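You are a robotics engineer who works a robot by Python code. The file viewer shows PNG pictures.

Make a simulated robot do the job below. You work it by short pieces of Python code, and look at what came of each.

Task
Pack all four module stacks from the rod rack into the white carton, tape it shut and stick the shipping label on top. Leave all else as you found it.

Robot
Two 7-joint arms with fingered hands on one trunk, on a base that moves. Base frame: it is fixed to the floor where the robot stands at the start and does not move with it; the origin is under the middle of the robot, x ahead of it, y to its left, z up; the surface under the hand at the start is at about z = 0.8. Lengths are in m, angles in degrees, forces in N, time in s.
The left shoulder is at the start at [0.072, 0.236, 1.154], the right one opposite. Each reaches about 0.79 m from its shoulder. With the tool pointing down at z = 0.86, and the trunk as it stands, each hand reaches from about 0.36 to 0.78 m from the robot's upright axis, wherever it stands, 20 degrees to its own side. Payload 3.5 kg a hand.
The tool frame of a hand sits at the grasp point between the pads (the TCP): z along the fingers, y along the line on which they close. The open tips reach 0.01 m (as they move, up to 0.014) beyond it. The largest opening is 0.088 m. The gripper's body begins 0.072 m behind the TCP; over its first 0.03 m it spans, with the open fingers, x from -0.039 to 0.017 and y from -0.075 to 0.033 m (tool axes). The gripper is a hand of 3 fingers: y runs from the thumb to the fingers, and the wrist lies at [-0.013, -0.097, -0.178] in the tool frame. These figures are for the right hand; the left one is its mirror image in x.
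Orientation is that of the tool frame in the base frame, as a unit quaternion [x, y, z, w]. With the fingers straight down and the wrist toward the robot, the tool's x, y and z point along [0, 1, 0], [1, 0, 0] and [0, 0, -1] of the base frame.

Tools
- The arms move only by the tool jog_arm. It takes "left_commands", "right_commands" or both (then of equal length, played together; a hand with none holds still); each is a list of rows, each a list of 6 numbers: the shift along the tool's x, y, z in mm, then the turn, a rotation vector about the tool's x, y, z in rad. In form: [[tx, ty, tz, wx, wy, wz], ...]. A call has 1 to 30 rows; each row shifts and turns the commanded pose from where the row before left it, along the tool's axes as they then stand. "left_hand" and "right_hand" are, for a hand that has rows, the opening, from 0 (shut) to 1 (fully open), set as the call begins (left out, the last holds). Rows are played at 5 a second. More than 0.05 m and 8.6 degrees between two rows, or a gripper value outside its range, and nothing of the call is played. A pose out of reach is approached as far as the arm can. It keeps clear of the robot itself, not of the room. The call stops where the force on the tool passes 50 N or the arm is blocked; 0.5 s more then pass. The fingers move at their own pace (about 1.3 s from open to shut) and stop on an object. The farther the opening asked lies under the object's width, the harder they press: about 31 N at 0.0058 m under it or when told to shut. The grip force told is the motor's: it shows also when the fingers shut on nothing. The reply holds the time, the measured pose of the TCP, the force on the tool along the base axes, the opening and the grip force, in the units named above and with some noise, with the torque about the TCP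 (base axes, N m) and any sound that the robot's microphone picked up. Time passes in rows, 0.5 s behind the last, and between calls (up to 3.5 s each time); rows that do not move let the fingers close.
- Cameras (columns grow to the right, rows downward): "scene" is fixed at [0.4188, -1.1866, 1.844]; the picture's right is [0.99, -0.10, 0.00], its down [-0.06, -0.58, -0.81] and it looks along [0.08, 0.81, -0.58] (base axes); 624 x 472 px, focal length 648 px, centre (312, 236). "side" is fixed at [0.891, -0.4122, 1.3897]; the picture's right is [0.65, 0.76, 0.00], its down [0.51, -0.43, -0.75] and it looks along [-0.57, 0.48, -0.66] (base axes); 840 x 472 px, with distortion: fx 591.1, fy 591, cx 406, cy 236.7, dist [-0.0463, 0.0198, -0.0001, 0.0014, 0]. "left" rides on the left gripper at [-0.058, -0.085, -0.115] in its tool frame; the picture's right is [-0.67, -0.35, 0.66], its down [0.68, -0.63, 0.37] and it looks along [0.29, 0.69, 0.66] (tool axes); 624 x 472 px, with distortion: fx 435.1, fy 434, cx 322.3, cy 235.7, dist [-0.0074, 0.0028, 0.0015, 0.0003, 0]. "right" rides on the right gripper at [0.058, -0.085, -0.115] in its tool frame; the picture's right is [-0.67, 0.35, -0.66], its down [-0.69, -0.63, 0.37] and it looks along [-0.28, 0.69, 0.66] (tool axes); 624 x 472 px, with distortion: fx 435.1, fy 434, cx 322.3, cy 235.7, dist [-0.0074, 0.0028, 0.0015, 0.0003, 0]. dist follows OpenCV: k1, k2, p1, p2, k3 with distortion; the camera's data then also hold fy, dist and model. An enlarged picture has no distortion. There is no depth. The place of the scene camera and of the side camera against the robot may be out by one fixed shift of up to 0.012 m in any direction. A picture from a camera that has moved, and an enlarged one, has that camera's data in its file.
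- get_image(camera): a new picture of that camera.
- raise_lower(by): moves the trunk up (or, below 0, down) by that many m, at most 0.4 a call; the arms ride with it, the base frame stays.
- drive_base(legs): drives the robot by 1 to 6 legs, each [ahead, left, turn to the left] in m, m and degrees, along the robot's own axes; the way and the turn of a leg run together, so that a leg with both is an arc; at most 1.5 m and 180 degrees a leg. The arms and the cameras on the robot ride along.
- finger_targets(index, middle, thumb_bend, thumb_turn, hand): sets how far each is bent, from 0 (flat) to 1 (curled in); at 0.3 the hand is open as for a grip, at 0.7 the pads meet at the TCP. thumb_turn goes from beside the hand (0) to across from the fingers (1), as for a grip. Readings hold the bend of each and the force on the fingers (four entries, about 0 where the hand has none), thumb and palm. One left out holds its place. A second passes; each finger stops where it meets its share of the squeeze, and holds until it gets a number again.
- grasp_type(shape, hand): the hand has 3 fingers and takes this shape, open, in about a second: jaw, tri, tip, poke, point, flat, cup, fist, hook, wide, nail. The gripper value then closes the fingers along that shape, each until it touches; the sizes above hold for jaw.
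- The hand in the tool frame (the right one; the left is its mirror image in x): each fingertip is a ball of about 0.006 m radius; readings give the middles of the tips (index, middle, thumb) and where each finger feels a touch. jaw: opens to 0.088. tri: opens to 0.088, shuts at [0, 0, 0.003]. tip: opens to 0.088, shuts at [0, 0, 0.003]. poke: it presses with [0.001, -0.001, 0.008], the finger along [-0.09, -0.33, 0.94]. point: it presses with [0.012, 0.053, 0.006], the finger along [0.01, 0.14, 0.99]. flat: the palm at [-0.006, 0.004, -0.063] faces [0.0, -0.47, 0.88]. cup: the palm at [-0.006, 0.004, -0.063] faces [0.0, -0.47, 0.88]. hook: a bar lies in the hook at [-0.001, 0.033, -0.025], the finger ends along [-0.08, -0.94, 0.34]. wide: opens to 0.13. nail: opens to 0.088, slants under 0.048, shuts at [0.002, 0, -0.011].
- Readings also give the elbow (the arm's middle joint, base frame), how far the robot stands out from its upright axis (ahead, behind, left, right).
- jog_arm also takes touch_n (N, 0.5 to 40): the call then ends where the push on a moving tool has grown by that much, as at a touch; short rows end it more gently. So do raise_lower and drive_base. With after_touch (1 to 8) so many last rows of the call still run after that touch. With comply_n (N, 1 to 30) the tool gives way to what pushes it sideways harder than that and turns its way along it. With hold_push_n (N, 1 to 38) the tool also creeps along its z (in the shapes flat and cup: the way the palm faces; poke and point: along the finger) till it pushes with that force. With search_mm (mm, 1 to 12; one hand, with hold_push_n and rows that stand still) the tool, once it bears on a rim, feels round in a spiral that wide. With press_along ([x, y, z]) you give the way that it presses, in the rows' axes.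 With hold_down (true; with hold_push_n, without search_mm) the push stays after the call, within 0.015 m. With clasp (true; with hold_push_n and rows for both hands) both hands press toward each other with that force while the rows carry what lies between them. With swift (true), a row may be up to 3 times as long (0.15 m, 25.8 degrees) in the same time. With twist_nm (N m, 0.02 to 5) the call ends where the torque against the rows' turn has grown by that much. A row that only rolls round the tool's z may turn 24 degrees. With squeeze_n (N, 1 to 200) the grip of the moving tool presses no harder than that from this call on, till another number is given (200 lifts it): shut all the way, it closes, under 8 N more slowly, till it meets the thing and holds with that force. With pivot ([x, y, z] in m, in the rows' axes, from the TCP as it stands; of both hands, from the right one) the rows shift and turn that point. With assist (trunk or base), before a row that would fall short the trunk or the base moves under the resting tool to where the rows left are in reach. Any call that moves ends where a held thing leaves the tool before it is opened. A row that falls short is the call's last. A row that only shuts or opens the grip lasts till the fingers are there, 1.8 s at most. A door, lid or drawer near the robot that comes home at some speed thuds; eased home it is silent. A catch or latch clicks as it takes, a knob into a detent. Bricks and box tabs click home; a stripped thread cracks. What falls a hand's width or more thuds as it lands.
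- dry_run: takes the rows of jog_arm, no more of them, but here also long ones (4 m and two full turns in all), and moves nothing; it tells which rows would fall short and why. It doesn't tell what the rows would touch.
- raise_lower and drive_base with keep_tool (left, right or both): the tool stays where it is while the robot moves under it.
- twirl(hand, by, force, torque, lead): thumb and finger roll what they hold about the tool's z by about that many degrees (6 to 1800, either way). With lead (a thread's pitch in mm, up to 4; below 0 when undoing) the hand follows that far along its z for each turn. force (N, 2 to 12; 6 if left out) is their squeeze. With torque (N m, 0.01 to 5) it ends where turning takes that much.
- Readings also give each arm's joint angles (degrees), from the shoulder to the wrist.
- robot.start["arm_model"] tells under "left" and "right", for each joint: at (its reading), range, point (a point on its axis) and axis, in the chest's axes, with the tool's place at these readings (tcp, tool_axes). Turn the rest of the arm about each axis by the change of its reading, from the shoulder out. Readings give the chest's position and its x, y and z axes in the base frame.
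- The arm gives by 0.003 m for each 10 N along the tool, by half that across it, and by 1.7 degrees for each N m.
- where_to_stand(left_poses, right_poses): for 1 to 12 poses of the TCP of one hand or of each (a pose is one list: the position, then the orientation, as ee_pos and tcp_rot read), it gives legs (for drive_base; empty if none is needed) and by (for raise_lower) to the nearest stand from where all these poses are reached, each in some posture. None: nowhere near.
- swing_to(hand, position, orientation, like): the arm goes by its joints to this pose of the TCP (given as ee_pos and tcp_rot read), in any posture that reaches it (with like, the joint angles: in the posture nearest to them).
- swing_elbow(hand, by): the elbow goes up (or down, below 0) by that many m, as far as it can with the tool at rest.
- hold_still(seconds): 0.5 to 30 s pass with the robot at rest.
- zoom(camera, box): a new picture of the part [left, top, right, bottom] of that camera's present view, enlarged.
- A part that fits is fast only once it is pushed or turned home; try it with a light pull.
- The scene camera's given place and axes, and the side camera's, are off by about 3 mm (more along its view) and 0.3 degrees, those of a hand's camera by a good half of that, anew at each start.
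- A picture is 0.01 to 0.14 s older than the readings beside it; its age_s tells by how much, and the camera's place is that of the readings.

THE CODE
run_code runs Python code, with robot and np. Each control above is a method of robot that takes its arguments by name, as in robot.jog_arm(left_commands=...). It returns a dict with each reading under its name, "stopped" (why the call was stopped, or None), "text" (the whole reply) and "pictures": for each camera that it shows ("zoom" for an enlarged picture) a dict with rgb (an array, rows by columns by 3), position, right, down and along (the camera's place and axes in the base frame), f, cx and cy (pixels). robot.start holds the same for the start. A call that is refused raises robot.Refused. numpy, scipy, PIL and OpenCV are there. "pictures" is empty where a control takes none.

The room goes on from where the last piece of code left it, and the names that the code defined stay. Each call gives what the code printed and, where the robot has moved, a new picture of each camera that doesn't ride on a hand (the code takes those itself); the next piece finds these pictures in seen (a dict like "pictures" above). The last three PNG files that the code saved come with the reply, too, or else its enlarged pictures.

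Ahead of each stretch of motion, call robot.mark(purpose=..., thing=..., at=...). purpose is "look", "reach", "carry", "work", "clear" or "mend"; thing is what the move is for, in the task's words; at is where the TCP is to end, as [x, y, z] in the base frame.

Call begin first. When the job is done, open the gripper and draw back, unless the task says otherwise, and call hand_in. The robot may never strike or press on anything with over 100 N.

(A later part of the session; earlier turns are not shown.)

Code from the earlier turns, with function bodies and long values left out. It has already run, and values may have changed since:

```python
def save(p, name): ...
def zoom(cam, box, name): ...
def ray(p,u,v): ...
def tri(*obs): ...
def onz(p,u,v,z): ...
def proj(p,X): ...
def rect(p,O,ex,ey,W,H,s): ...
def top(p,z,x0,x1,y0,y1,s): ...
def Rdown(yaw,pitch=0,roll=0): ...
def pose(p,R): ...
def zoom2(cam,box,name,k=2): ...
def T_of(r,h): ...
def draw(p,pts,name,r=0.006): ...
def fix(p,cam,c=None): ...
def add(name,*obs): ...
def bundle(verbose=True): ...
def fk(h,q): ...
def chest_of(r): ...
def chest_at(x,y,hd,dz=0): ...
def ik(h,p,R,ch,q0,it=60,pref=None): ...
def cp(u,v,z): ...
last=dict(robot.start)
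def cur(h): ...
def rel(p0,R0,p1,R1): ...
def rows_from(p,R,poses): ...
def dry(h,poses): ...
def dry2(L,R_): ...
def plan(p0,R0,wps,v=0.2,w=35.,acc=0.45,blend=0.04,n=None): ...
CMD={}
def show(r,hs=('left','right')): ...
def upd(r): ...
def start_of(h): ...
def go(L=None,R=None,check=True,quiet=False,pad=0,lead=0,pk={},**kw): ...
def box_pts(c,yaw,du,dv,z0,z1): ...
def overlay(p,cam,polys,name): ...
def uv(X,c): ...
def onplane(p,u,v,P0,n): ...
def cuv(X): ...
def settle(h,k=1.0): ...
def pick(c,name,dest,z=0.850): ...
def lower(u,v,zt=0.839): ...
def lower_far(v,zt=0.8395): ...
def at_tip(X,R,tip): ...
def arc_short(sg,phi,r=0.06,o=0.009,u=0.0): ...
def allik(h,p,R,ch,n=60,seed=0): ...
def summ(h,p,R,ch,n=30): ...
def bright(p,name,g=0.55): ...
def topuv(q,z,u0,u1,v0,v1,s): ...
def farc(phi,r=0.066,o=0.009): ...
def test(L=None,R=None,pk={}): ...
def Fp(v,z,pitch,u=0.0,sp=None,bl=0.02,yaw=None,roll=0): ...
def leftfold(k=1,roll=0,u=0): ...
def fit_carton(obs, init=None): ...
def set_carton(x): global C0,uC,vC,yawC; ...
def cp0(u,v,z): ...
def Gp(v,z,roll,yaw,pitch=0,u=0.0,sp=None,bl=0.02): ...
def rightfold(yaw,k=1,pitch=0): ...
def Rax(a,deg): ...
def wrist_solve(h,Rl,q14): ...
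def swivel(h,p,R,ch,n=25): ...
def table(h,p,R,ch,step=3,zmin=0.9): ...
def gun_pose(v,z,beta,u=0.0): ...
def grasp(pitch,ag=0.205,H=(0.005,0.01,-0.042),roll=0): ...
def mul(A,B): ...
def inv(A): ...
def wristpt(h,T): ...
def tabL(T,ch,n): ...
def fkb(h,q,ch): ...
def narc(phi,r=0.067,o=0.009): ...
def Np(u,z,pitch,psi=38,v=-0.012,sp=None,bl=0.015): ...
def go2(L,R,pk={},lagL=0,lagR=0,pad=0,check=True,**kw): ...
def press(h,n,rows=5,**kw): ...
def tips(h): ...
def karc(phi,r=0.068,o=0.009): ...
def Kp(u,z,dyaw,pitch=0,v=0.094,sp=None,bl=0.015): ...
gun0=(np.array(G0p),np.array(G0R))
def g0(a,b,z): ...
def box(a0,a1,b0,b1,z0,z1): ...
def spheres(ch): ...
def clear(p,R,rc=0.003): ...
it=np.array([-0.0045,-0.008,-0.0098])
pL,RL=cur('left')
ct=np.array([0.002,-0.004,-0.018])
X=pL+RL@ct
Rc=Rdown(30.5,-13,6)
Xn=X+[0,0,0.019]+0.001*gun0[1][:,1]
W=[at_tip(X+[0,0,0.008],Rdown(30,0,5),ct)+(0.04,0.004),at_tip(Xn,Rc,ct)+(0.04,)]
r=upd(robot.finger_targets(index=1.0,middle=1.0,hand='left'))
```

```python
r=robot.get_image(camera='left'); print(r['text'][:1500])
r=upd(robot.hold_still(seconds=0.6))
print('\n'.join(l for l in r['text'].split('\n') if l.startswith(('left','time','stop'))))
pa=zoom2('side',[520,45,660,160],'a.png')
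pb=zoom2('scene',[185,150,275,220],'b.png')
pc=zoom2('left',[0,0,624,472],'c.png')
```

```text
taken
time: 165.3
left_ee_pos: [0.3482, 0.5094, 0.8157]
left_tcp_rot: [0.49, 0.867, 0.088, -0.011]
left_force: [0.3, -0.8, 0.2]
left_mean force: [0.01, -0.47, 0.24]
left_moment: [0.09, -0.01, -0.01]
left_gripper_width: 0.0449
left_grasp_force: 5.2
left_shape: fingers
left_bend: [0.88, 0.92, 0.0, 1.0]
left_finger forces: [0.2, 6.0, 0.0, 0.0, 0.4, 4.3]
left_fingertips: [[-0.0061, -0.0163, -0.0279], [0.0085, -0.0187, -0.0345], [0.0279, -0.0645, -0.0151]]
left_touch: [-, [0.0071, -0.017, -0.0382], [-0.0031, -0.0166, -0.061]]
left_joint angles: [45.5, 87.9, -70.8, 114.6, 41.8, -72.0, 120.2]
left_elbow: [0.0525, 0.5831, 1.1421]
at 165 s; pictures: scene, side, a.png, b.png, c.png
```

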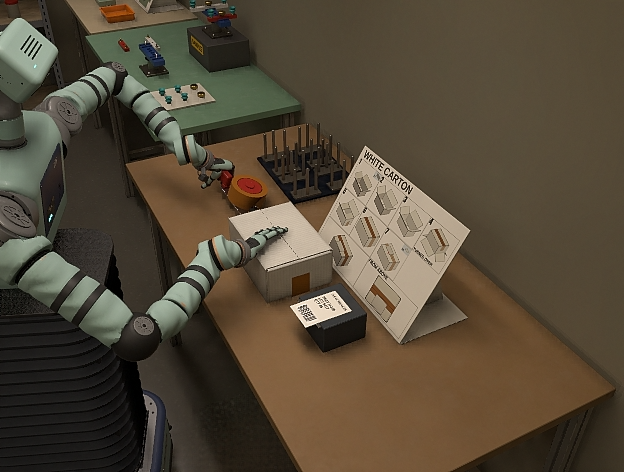

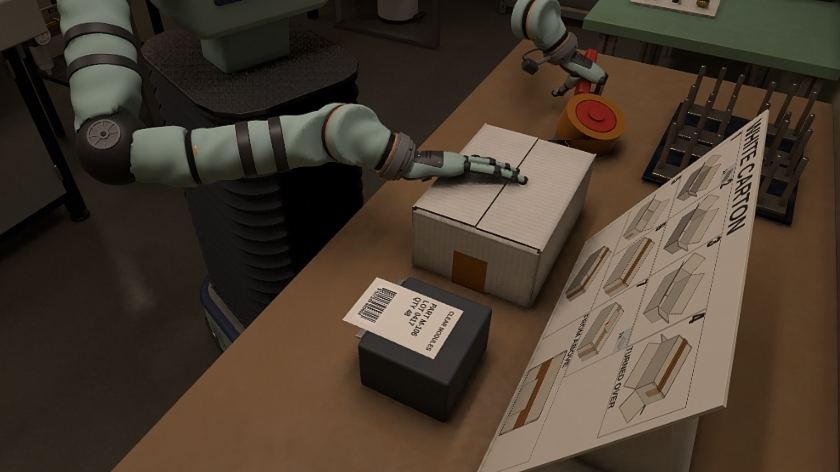

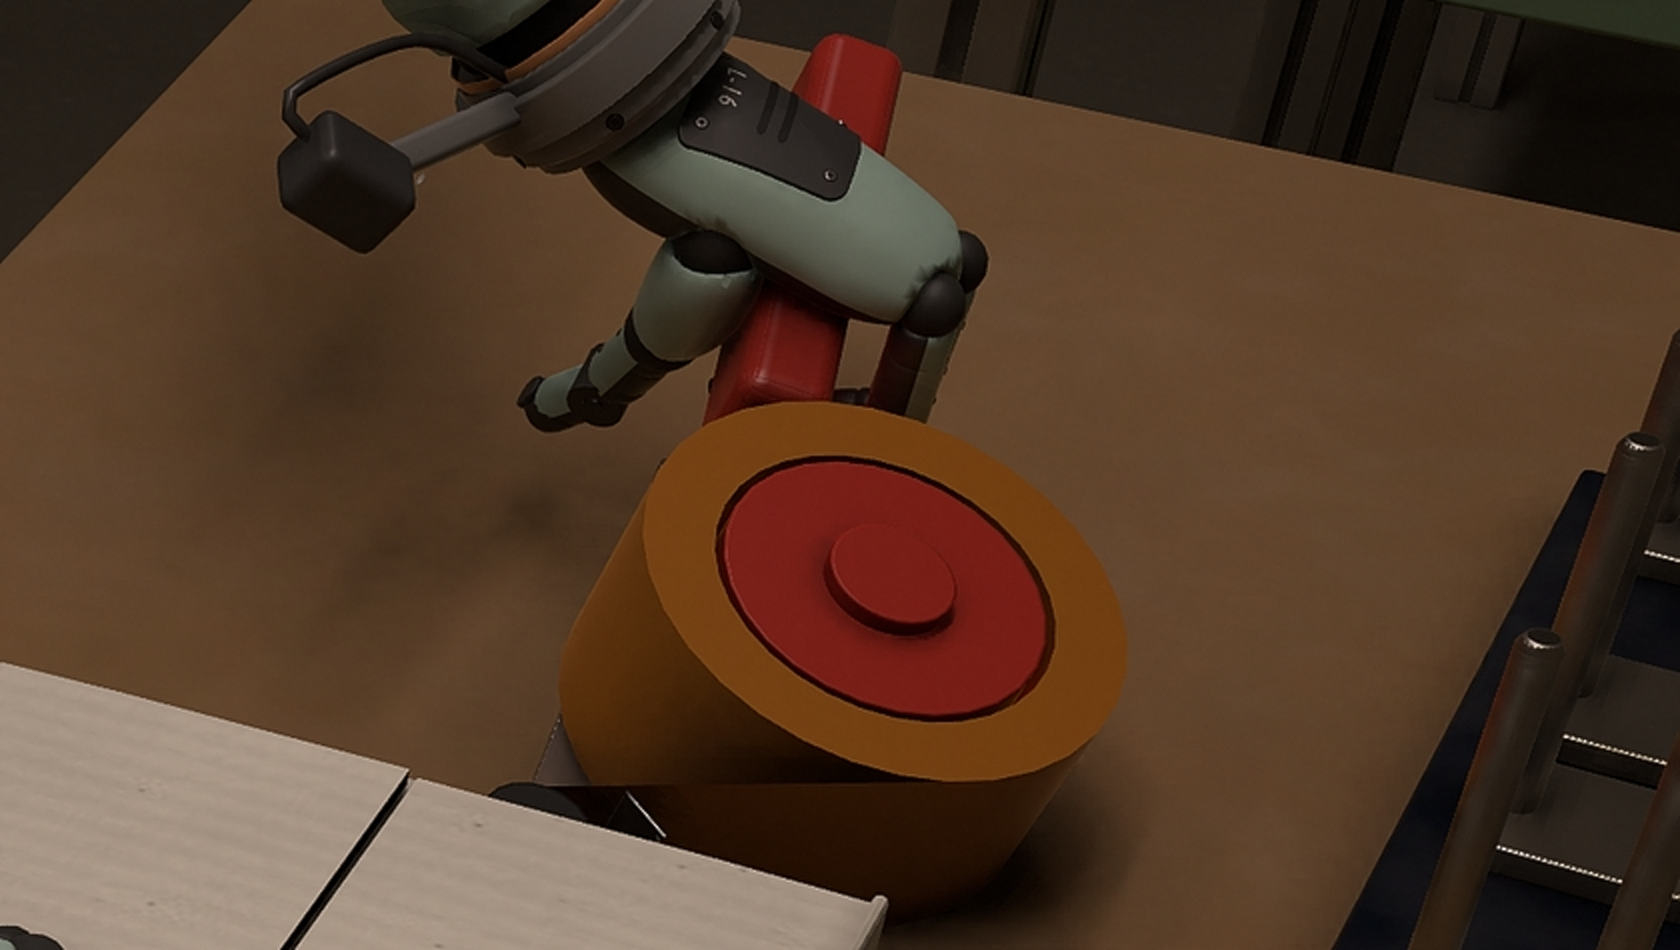

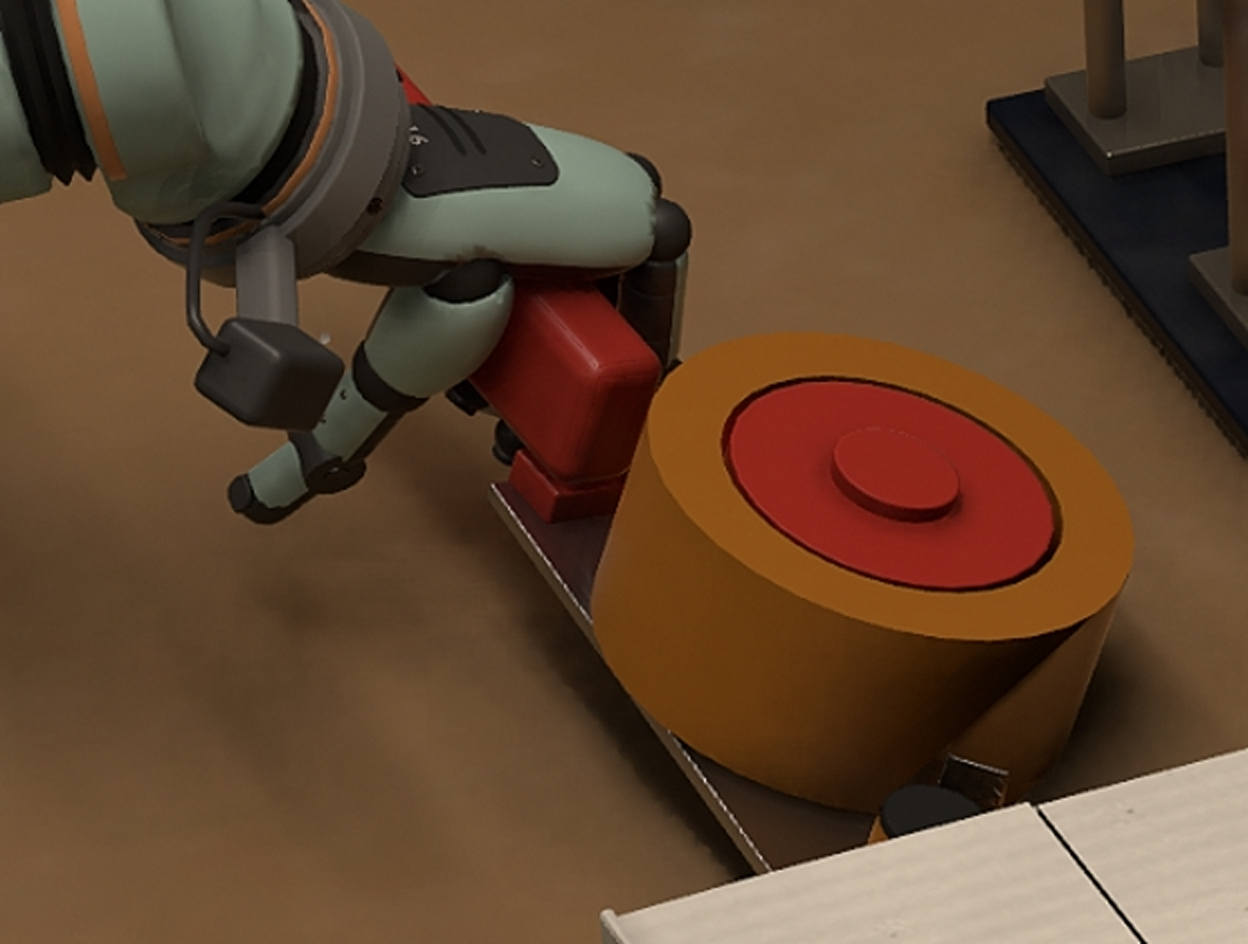

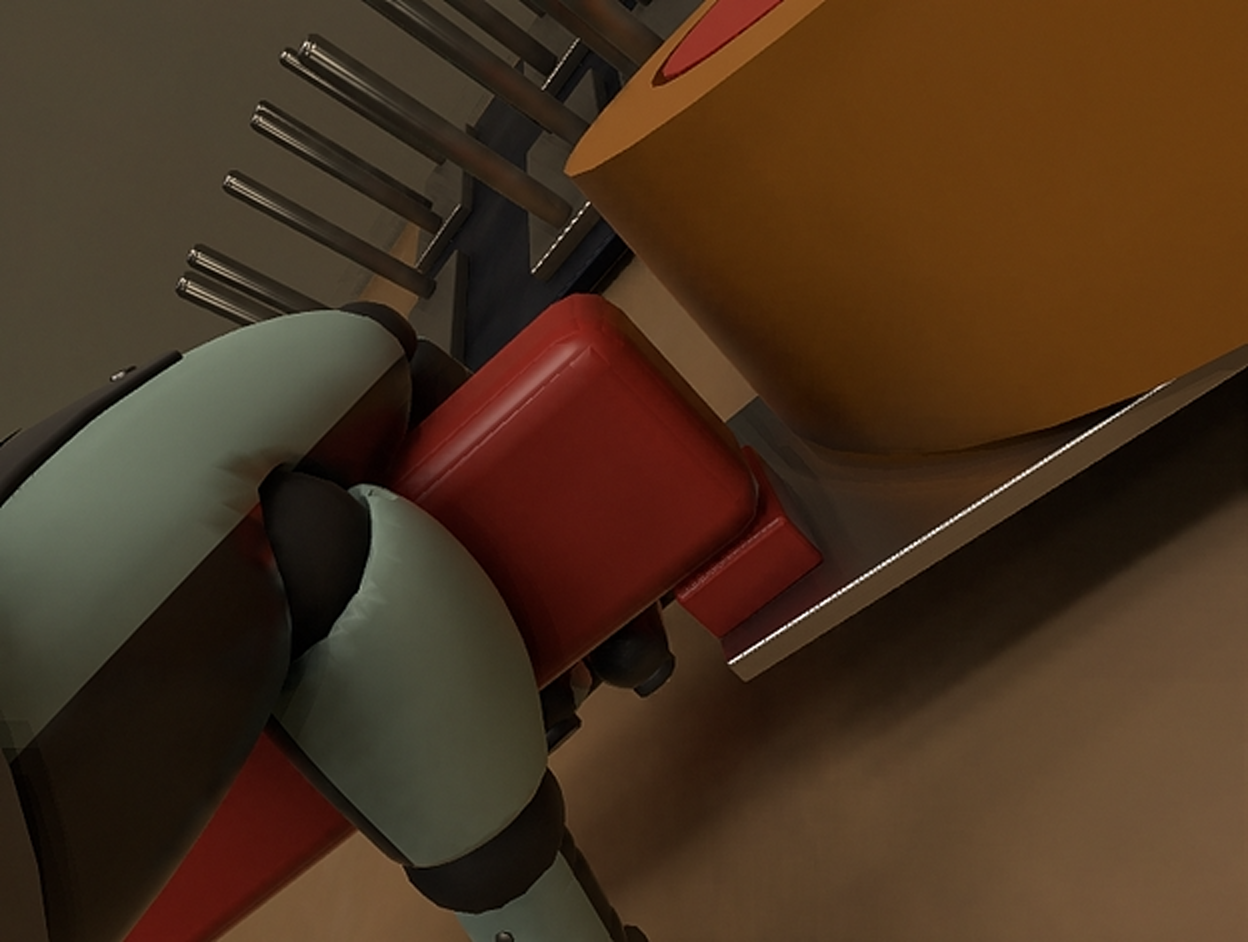

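```python
r=upd(robot.finger_targets(index=1.0,middle=1.0,hand='left'))
def showL(r): print('\n'.join(l for l in r['text'].split('\n') if l.startswith(('left','time','stop','sound','heard'))))
showL(r)
pa=zoom2('side',[520,45,660,160],'a.png')
pb=zoom2('scene',[185,150,275,220],'b.png')
pc=zoom2('left',[0,0,624,472],'c.png')
```

```text
time: 167.2
left_ee_pos: [0.3484, 0.5093, 0.8161]
left_tcp_rot: [0.49, 0.867, 0.086, -0.012]
left_force: [-0.3, -0.6, 1.2]
left_mean force: [-0.15, -0.45, 0.19]
left_moment: [0.08, 0.08, -0.03]
left_gripper_width: 0.0469
left_grasp_force: 19.0
left_shape: fingers
left_bend: [0.9, 0.92, 0.0, 1.0]
left_finger forces: [12.3, 7.5, 0.0, 0.0, 0.1, 17.0]
left_fingertips: [[-0.0005, -0.013, -0.0335], [0.0093, -0.0159, -0.0349], [0.0279, -0.0645, -0.0151]]
left_touch: [[-0.0014, -0.0108, -0.0354], [0.0082, -0.0145, -0.0373], -]
left_joint angles: [45.7, 87.9, -70.7, 114.6, 42.2, -72.0, 119.9]
left_elbow: [0.0525, 0.5831, 1.1421]
at 167 s; pictures: scene, side, a.png, b.png, c.png
```

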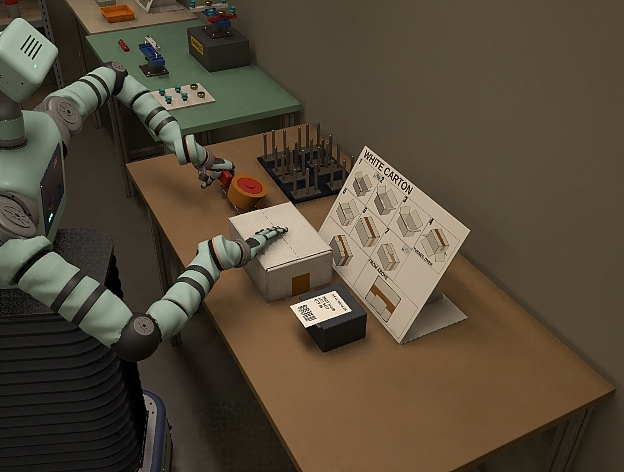

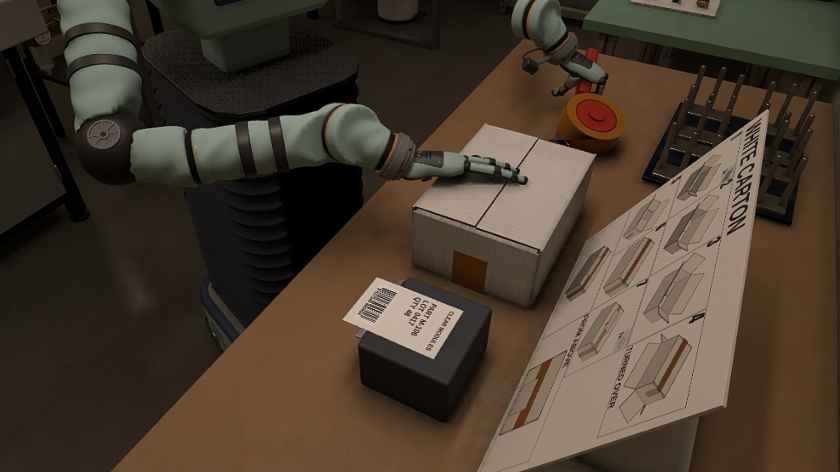

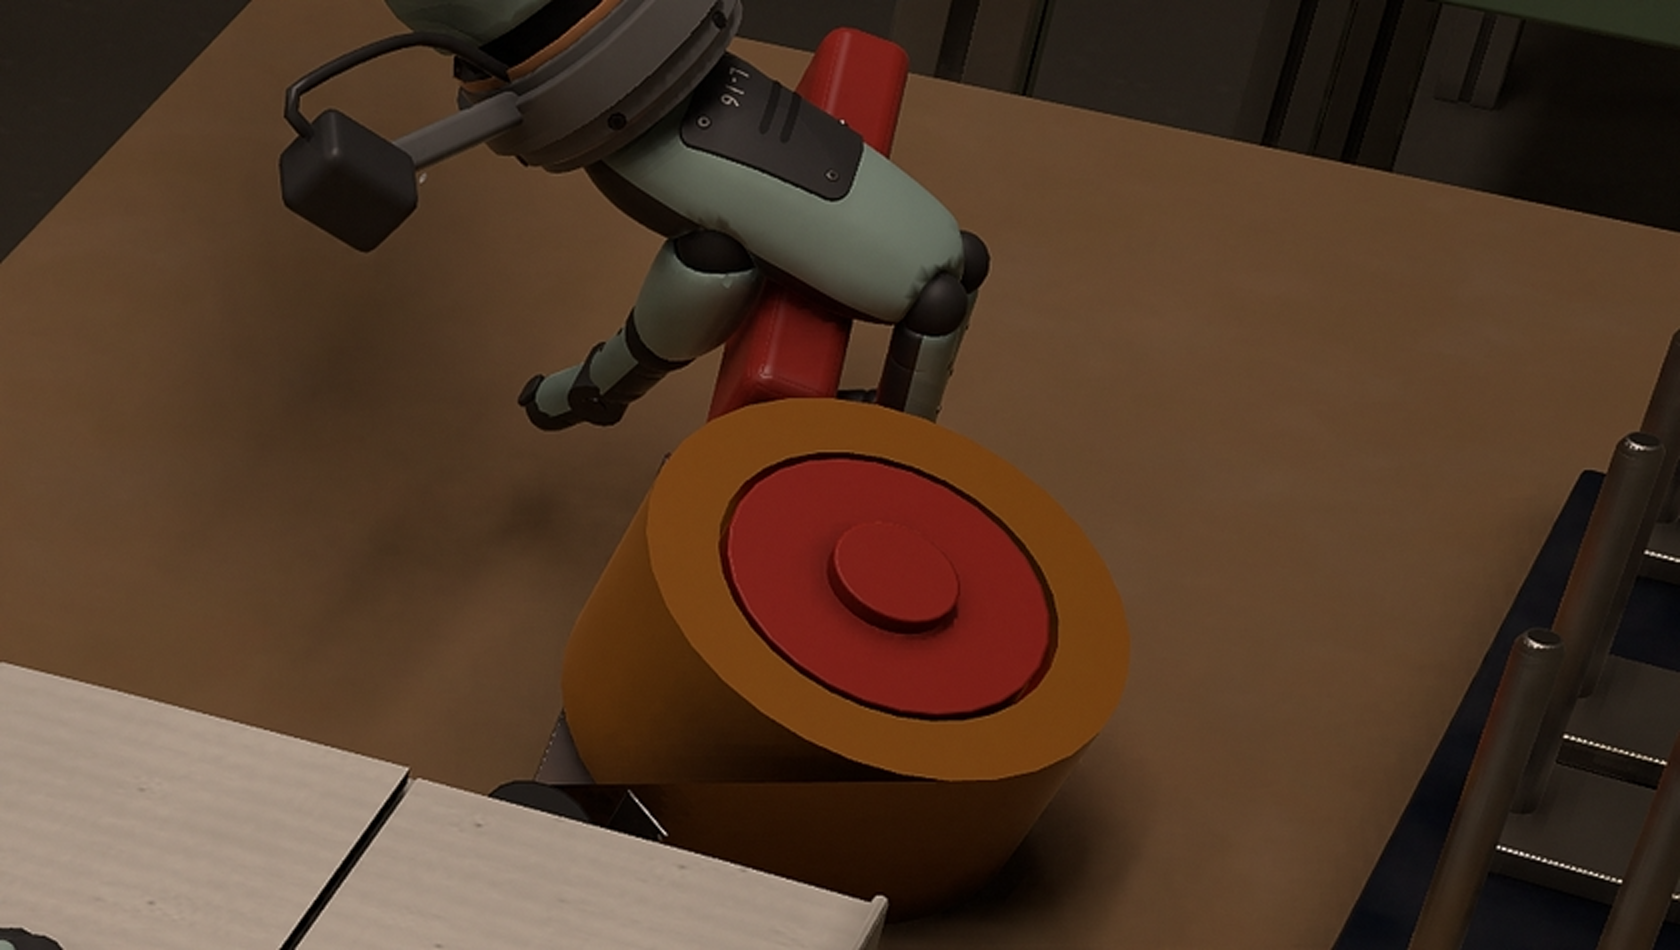

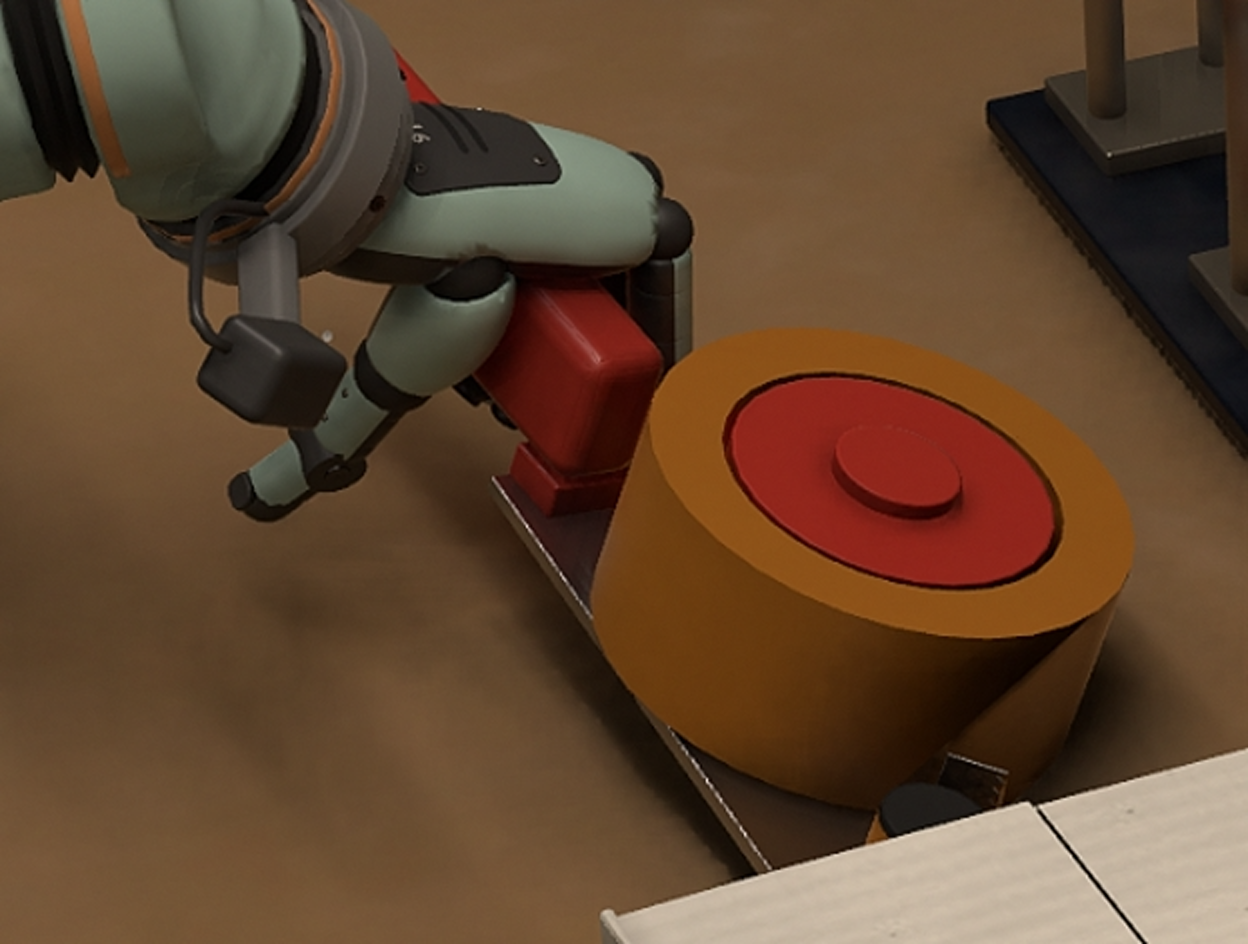

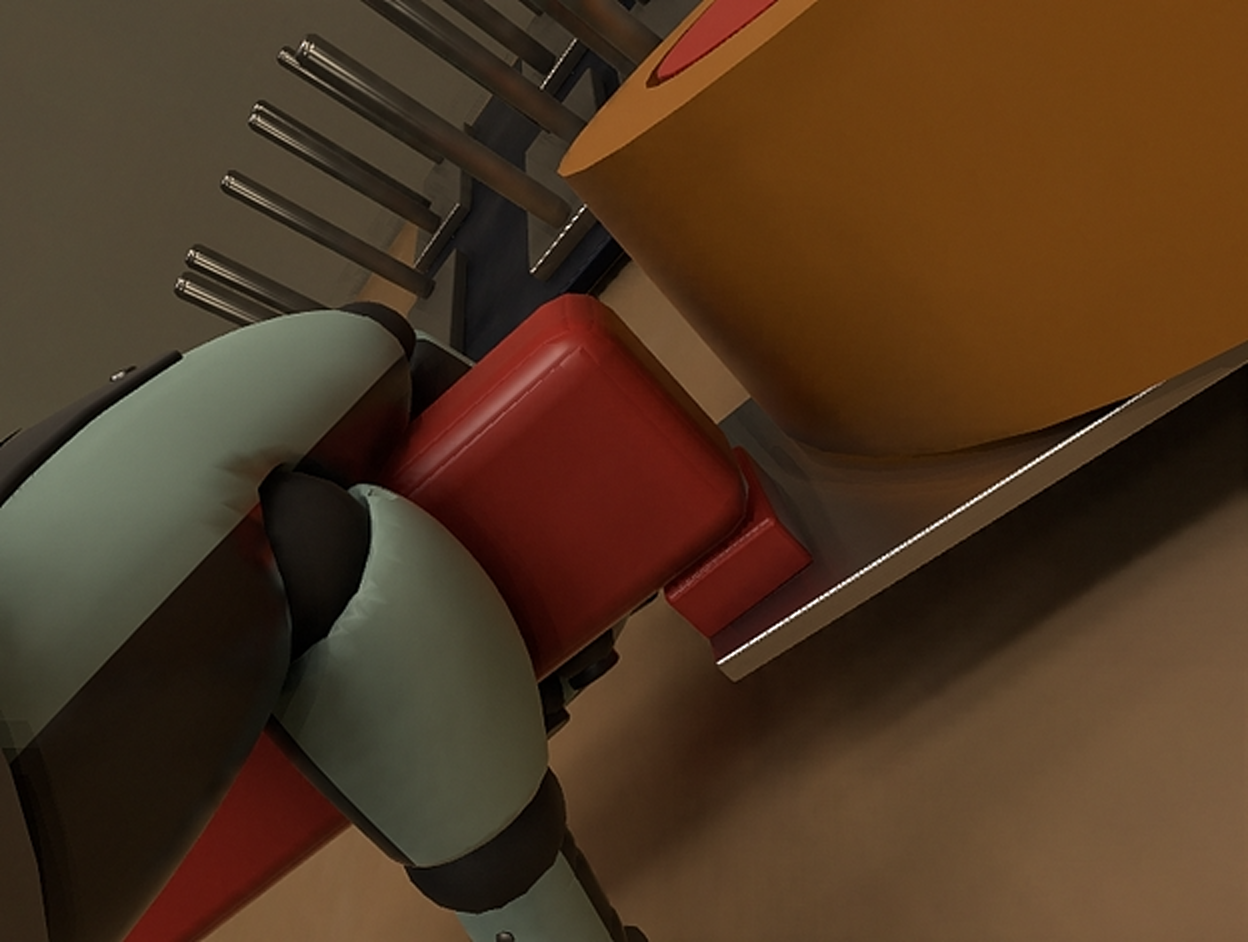

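```python
pL,RL=cur('left'); CMD.pop('left',None)
W=[(pL+[0,0,0.022],RL,0.06)]
robot.mark(purpose="carry",thing="tape gun",at=[float(x) for x in W[-1][0]])
r=go(L=W,pad=2,quiet=True); showL(r)
pa=zoom2('side',[520,45,660,160],'a.png')
pb=zoom2('scene',[185,150,275,220],'b.png')
pc=zoom2('left',[0,0,624,472],'c.png')
```

```text
time: 168.6
left_ee_pos: [0.3467, 0.5094, 0.841]
left_tcp_rot: [0.49, 0.867, 0.086, -0.015]
left_force: [0.4, -0.8, -4.8]
left_mean force: [0.17, 0.07, -3.78]
left_moment: [0.16, 0.23, -0.02]
left_gripper_width: 0.0468
left_grasp_force: 19.9
left_shape: fingers
left_bend: [0.9, 0.92, 0.0, 1.0]
left_finger forces: [15.4, 6.7, 0.0, 0.0, 0.0, 18.0]
left_fingertips: [[-0.0005, -0.013, -0.0335], [0.0087, -0.0158, -0.0356], [0.0279, -0.0645, -0.0151]]
left_touch: [[-0.0014, -0.0115, -0.0347], [0.0065, -0.0143, -0.0375], -]
left_joint angles: [47.2, 90.7, -69.5, 117.1, 46.0, -73.3, 118.2]
left_elbow: [0.0458, 0.5829, 1.156]
left joints allow a turn about the tool's z of: [40.0, -50.0]
at 169 s; pictures: scene, side, a.png, b.png, c.png
```

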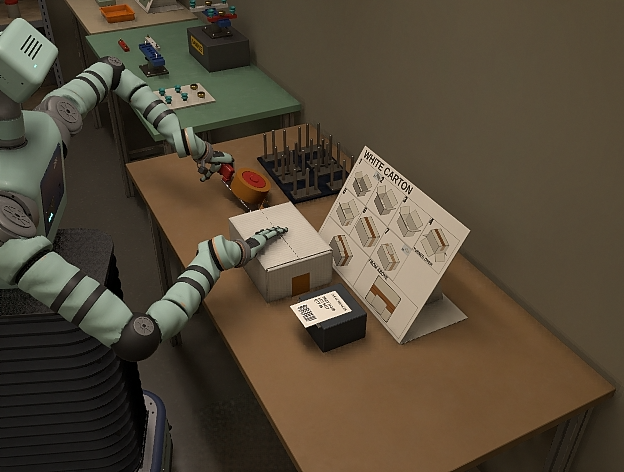

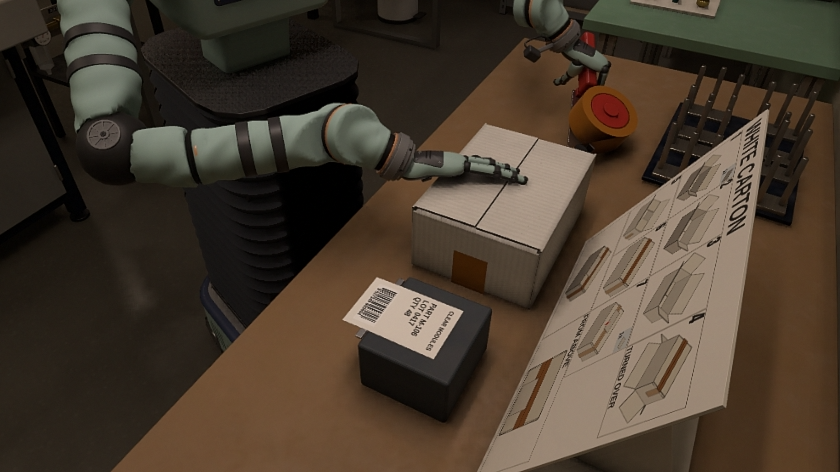

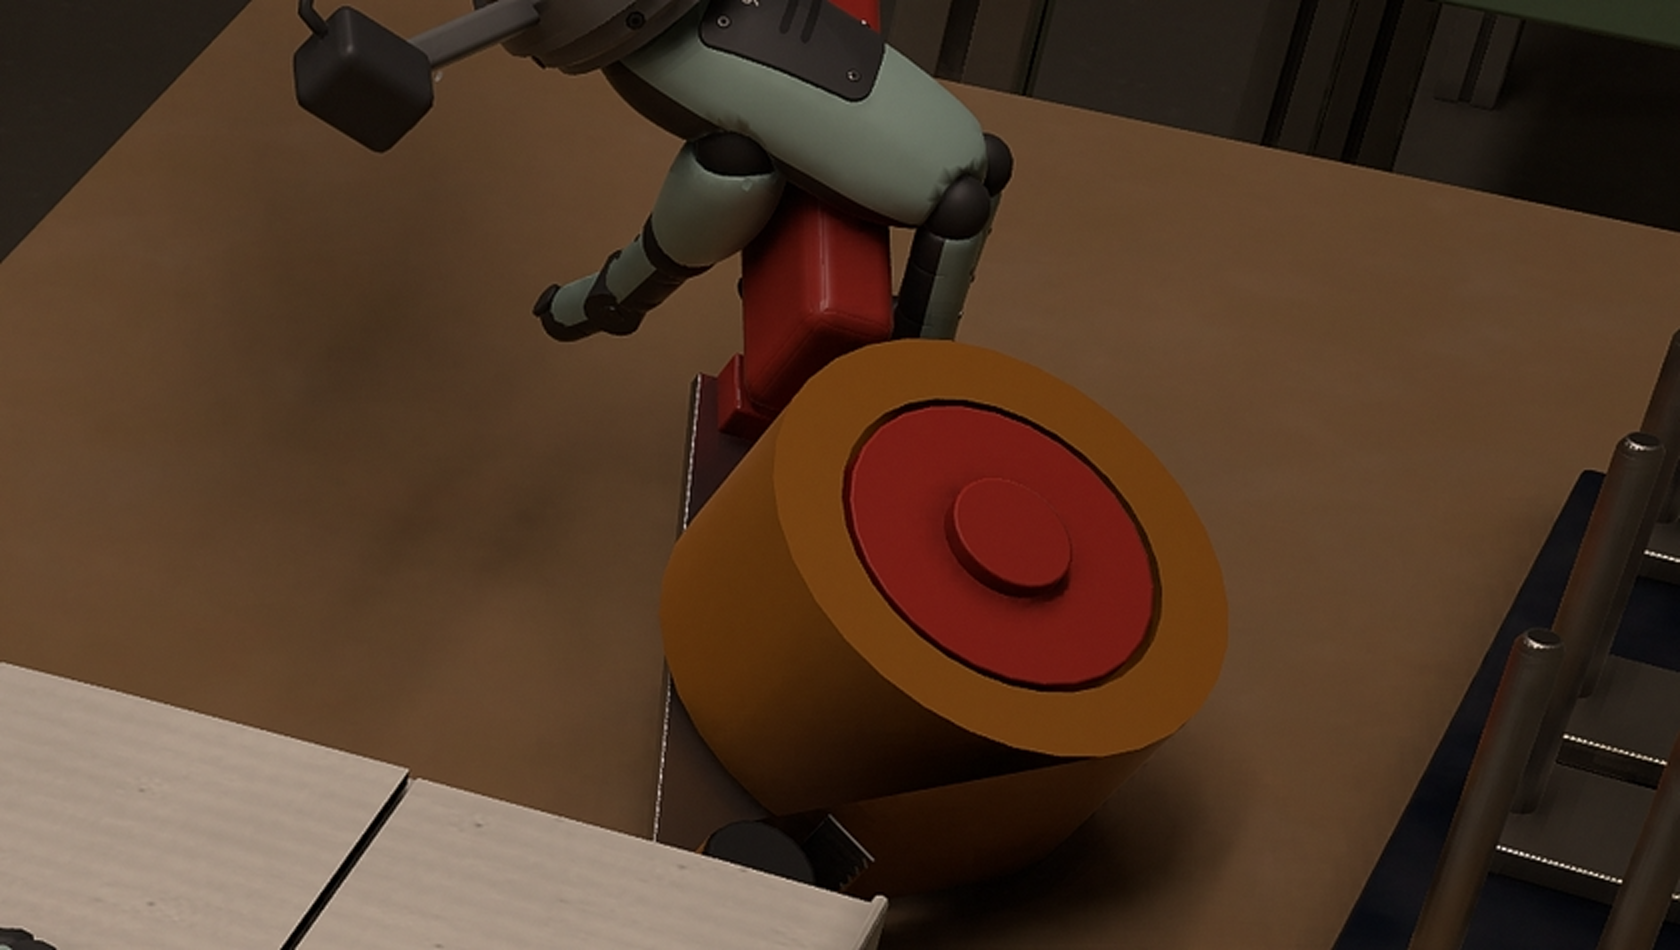

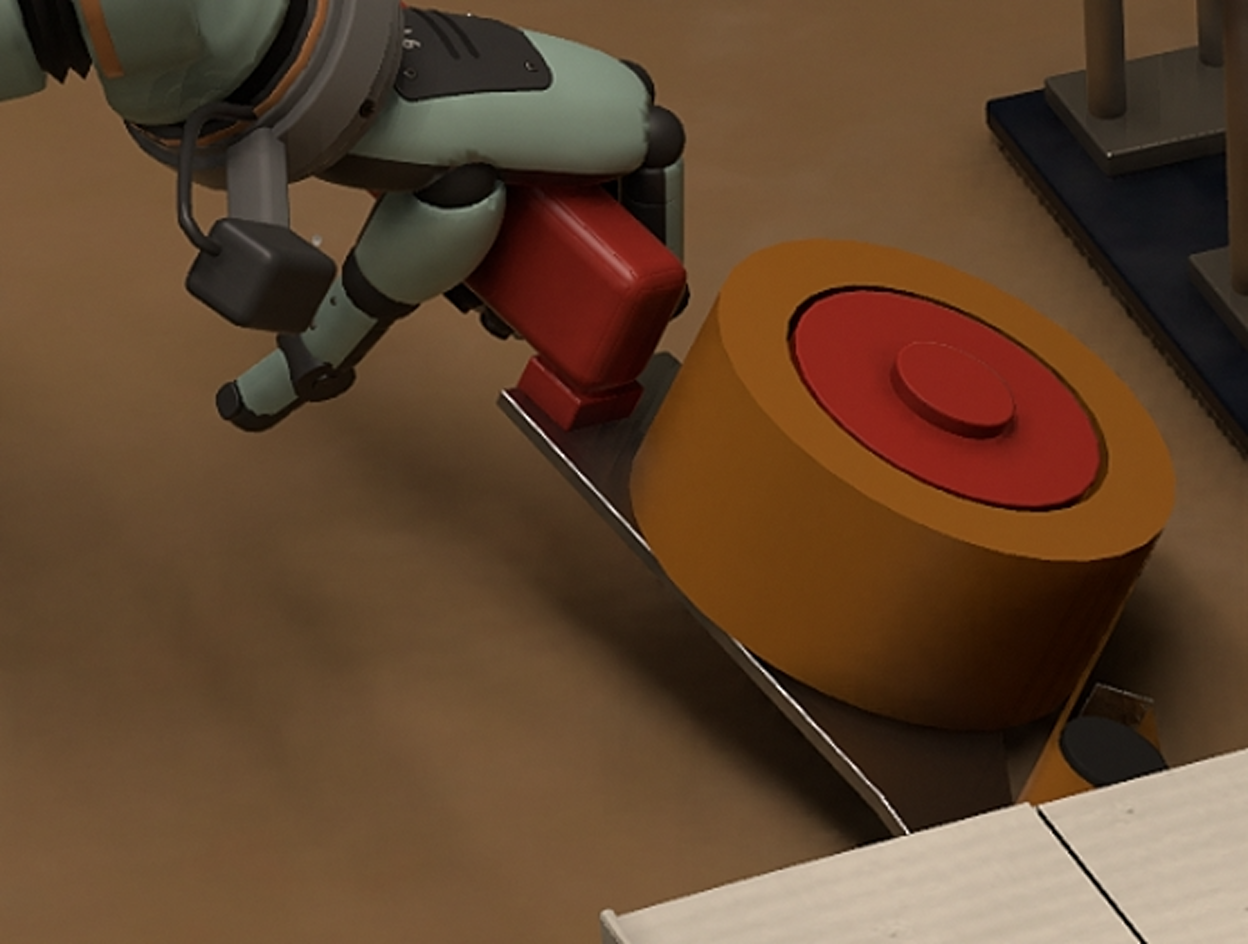

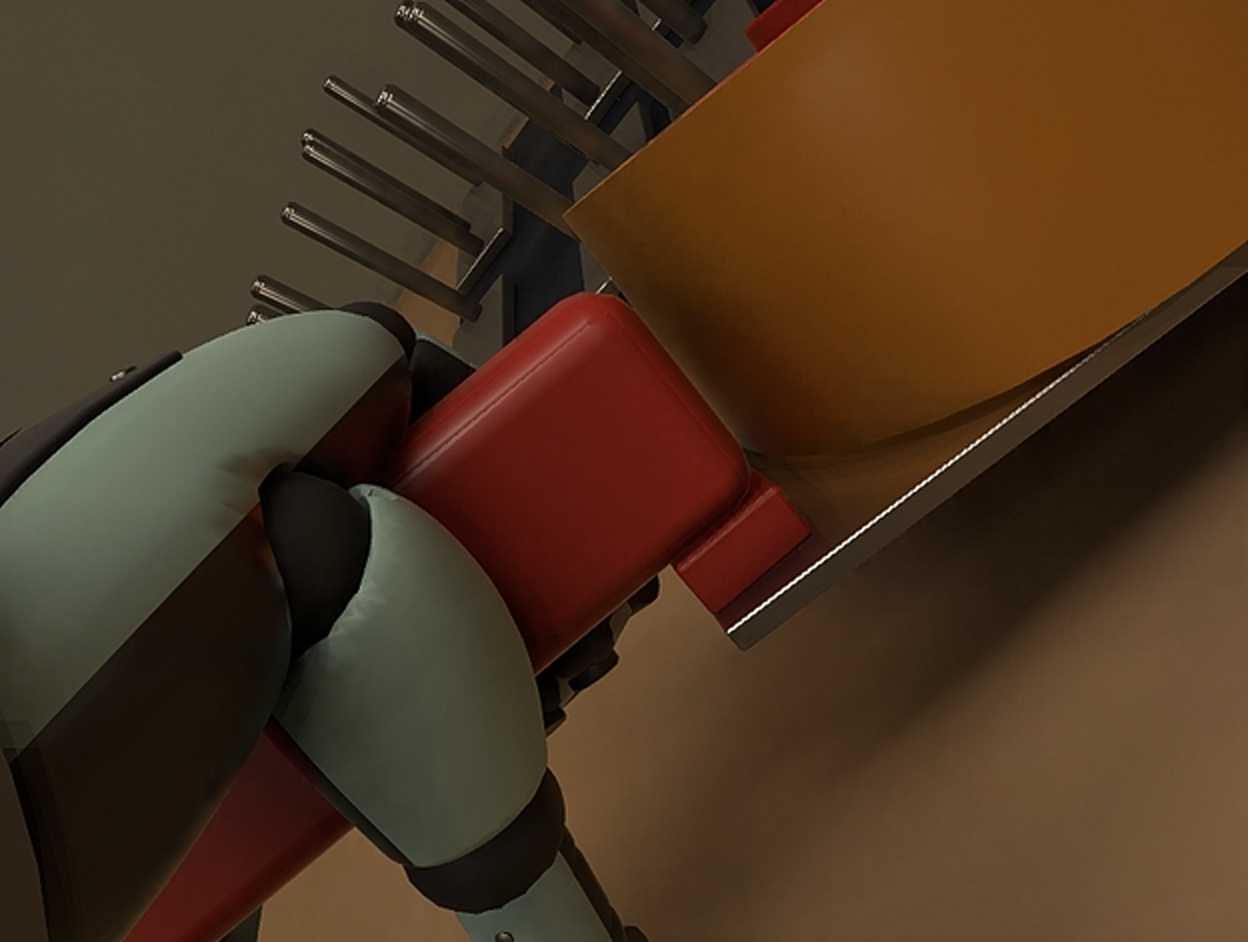

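```python
robot.mark(purpose="reach",thing="tape gun",at=[float(x) for x in cur('left')[0]])
r=upd(robot.finger_targets(thumb_bend=1.0,hand='left')); showL(r)
r=upd(robot.hold_still(seconds=1.0)); showL(r)
pa=zoom2('side',[520,30,660,160],'a.png')
pb=zoom2('scene',[185,145,275,220],'b.png')
pc=zoom2('left',[0,0,624,472],'c.png')
```

```text
time: 169.9
left_ee_pos: [0.3472, 0.5093, 0.8408]
left_tcp_rot: [0.489, 0.868, 0.086, -0.01]
left_force: [-0.3, -0.2, -4.2]
left_mean force: [0.23, 0.07, -4.08]
left_moment: [0.19, 0.29, 0.0]
left_gripper_width: 0.0284
left_grasp_force: 39.6
left_shape: fingers
left_bend: [0.9, 0.92, 0.36, 1.0]
left_finger forces: [18.2, 9.5, 0.0, 0.0, 23.8, 28.2]
left_fingertips: [[-0.0025, -0.0114, -0.032], [0.0084, -0.014, -0.0357], [0.025, -0.0233, -0.0008]]
left_touch: [[-0.0026, -0.0091, -0.0352], [0.0079, -0.014, -0.0378], [0.0074, -0.0207, -0.043]]
left_joint angles: [46.9, 90.8, -69.4, 117.1, 45.3, -72.6, 118.6]
left_elbow: [0.046, 0.5808, 1.1555]
time: 170.9
left_ee_pos: [0.3472, 0.5093, 0.8409]
left_tcp_rot: [0.489, 0.868, 0.086, -0.01]
left_force: [0.0, -0.4, -4.8]
left_mean force: [-0.26, -0.08, -4.29]
left_moment: [0.19, 0.28, -0.02]
left_gripper_width: 0.0287
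left_grasp_force: 38.5
left_shape: fingers
left_bend: [0.9, 0.92, 0.36, 1.0]
left_finger forces: [17.9, 9.3, 0.0, 0.0, 22.1, 27.3]
left_fingertips: [[-0.0017, -0.0096, -0.0321], [0.008, -0.0143, -0.0344], [0.0262, -0.0249, -0.0015]]
left_touch: [[-0.0016, -0.0089, -0.035], [0.008, -0.0144, -0.0381], [0.0076, -0.0208, -0.0433]]
left_joint angles: [46.9, 90.8, -69.4, 117.1, 45.4, -72.7, 118.5]
left_elbow: [0.046, 0.5808, 1.1555]
at 171 s; pictures: scene, side, a.png, b.png, c.png
```

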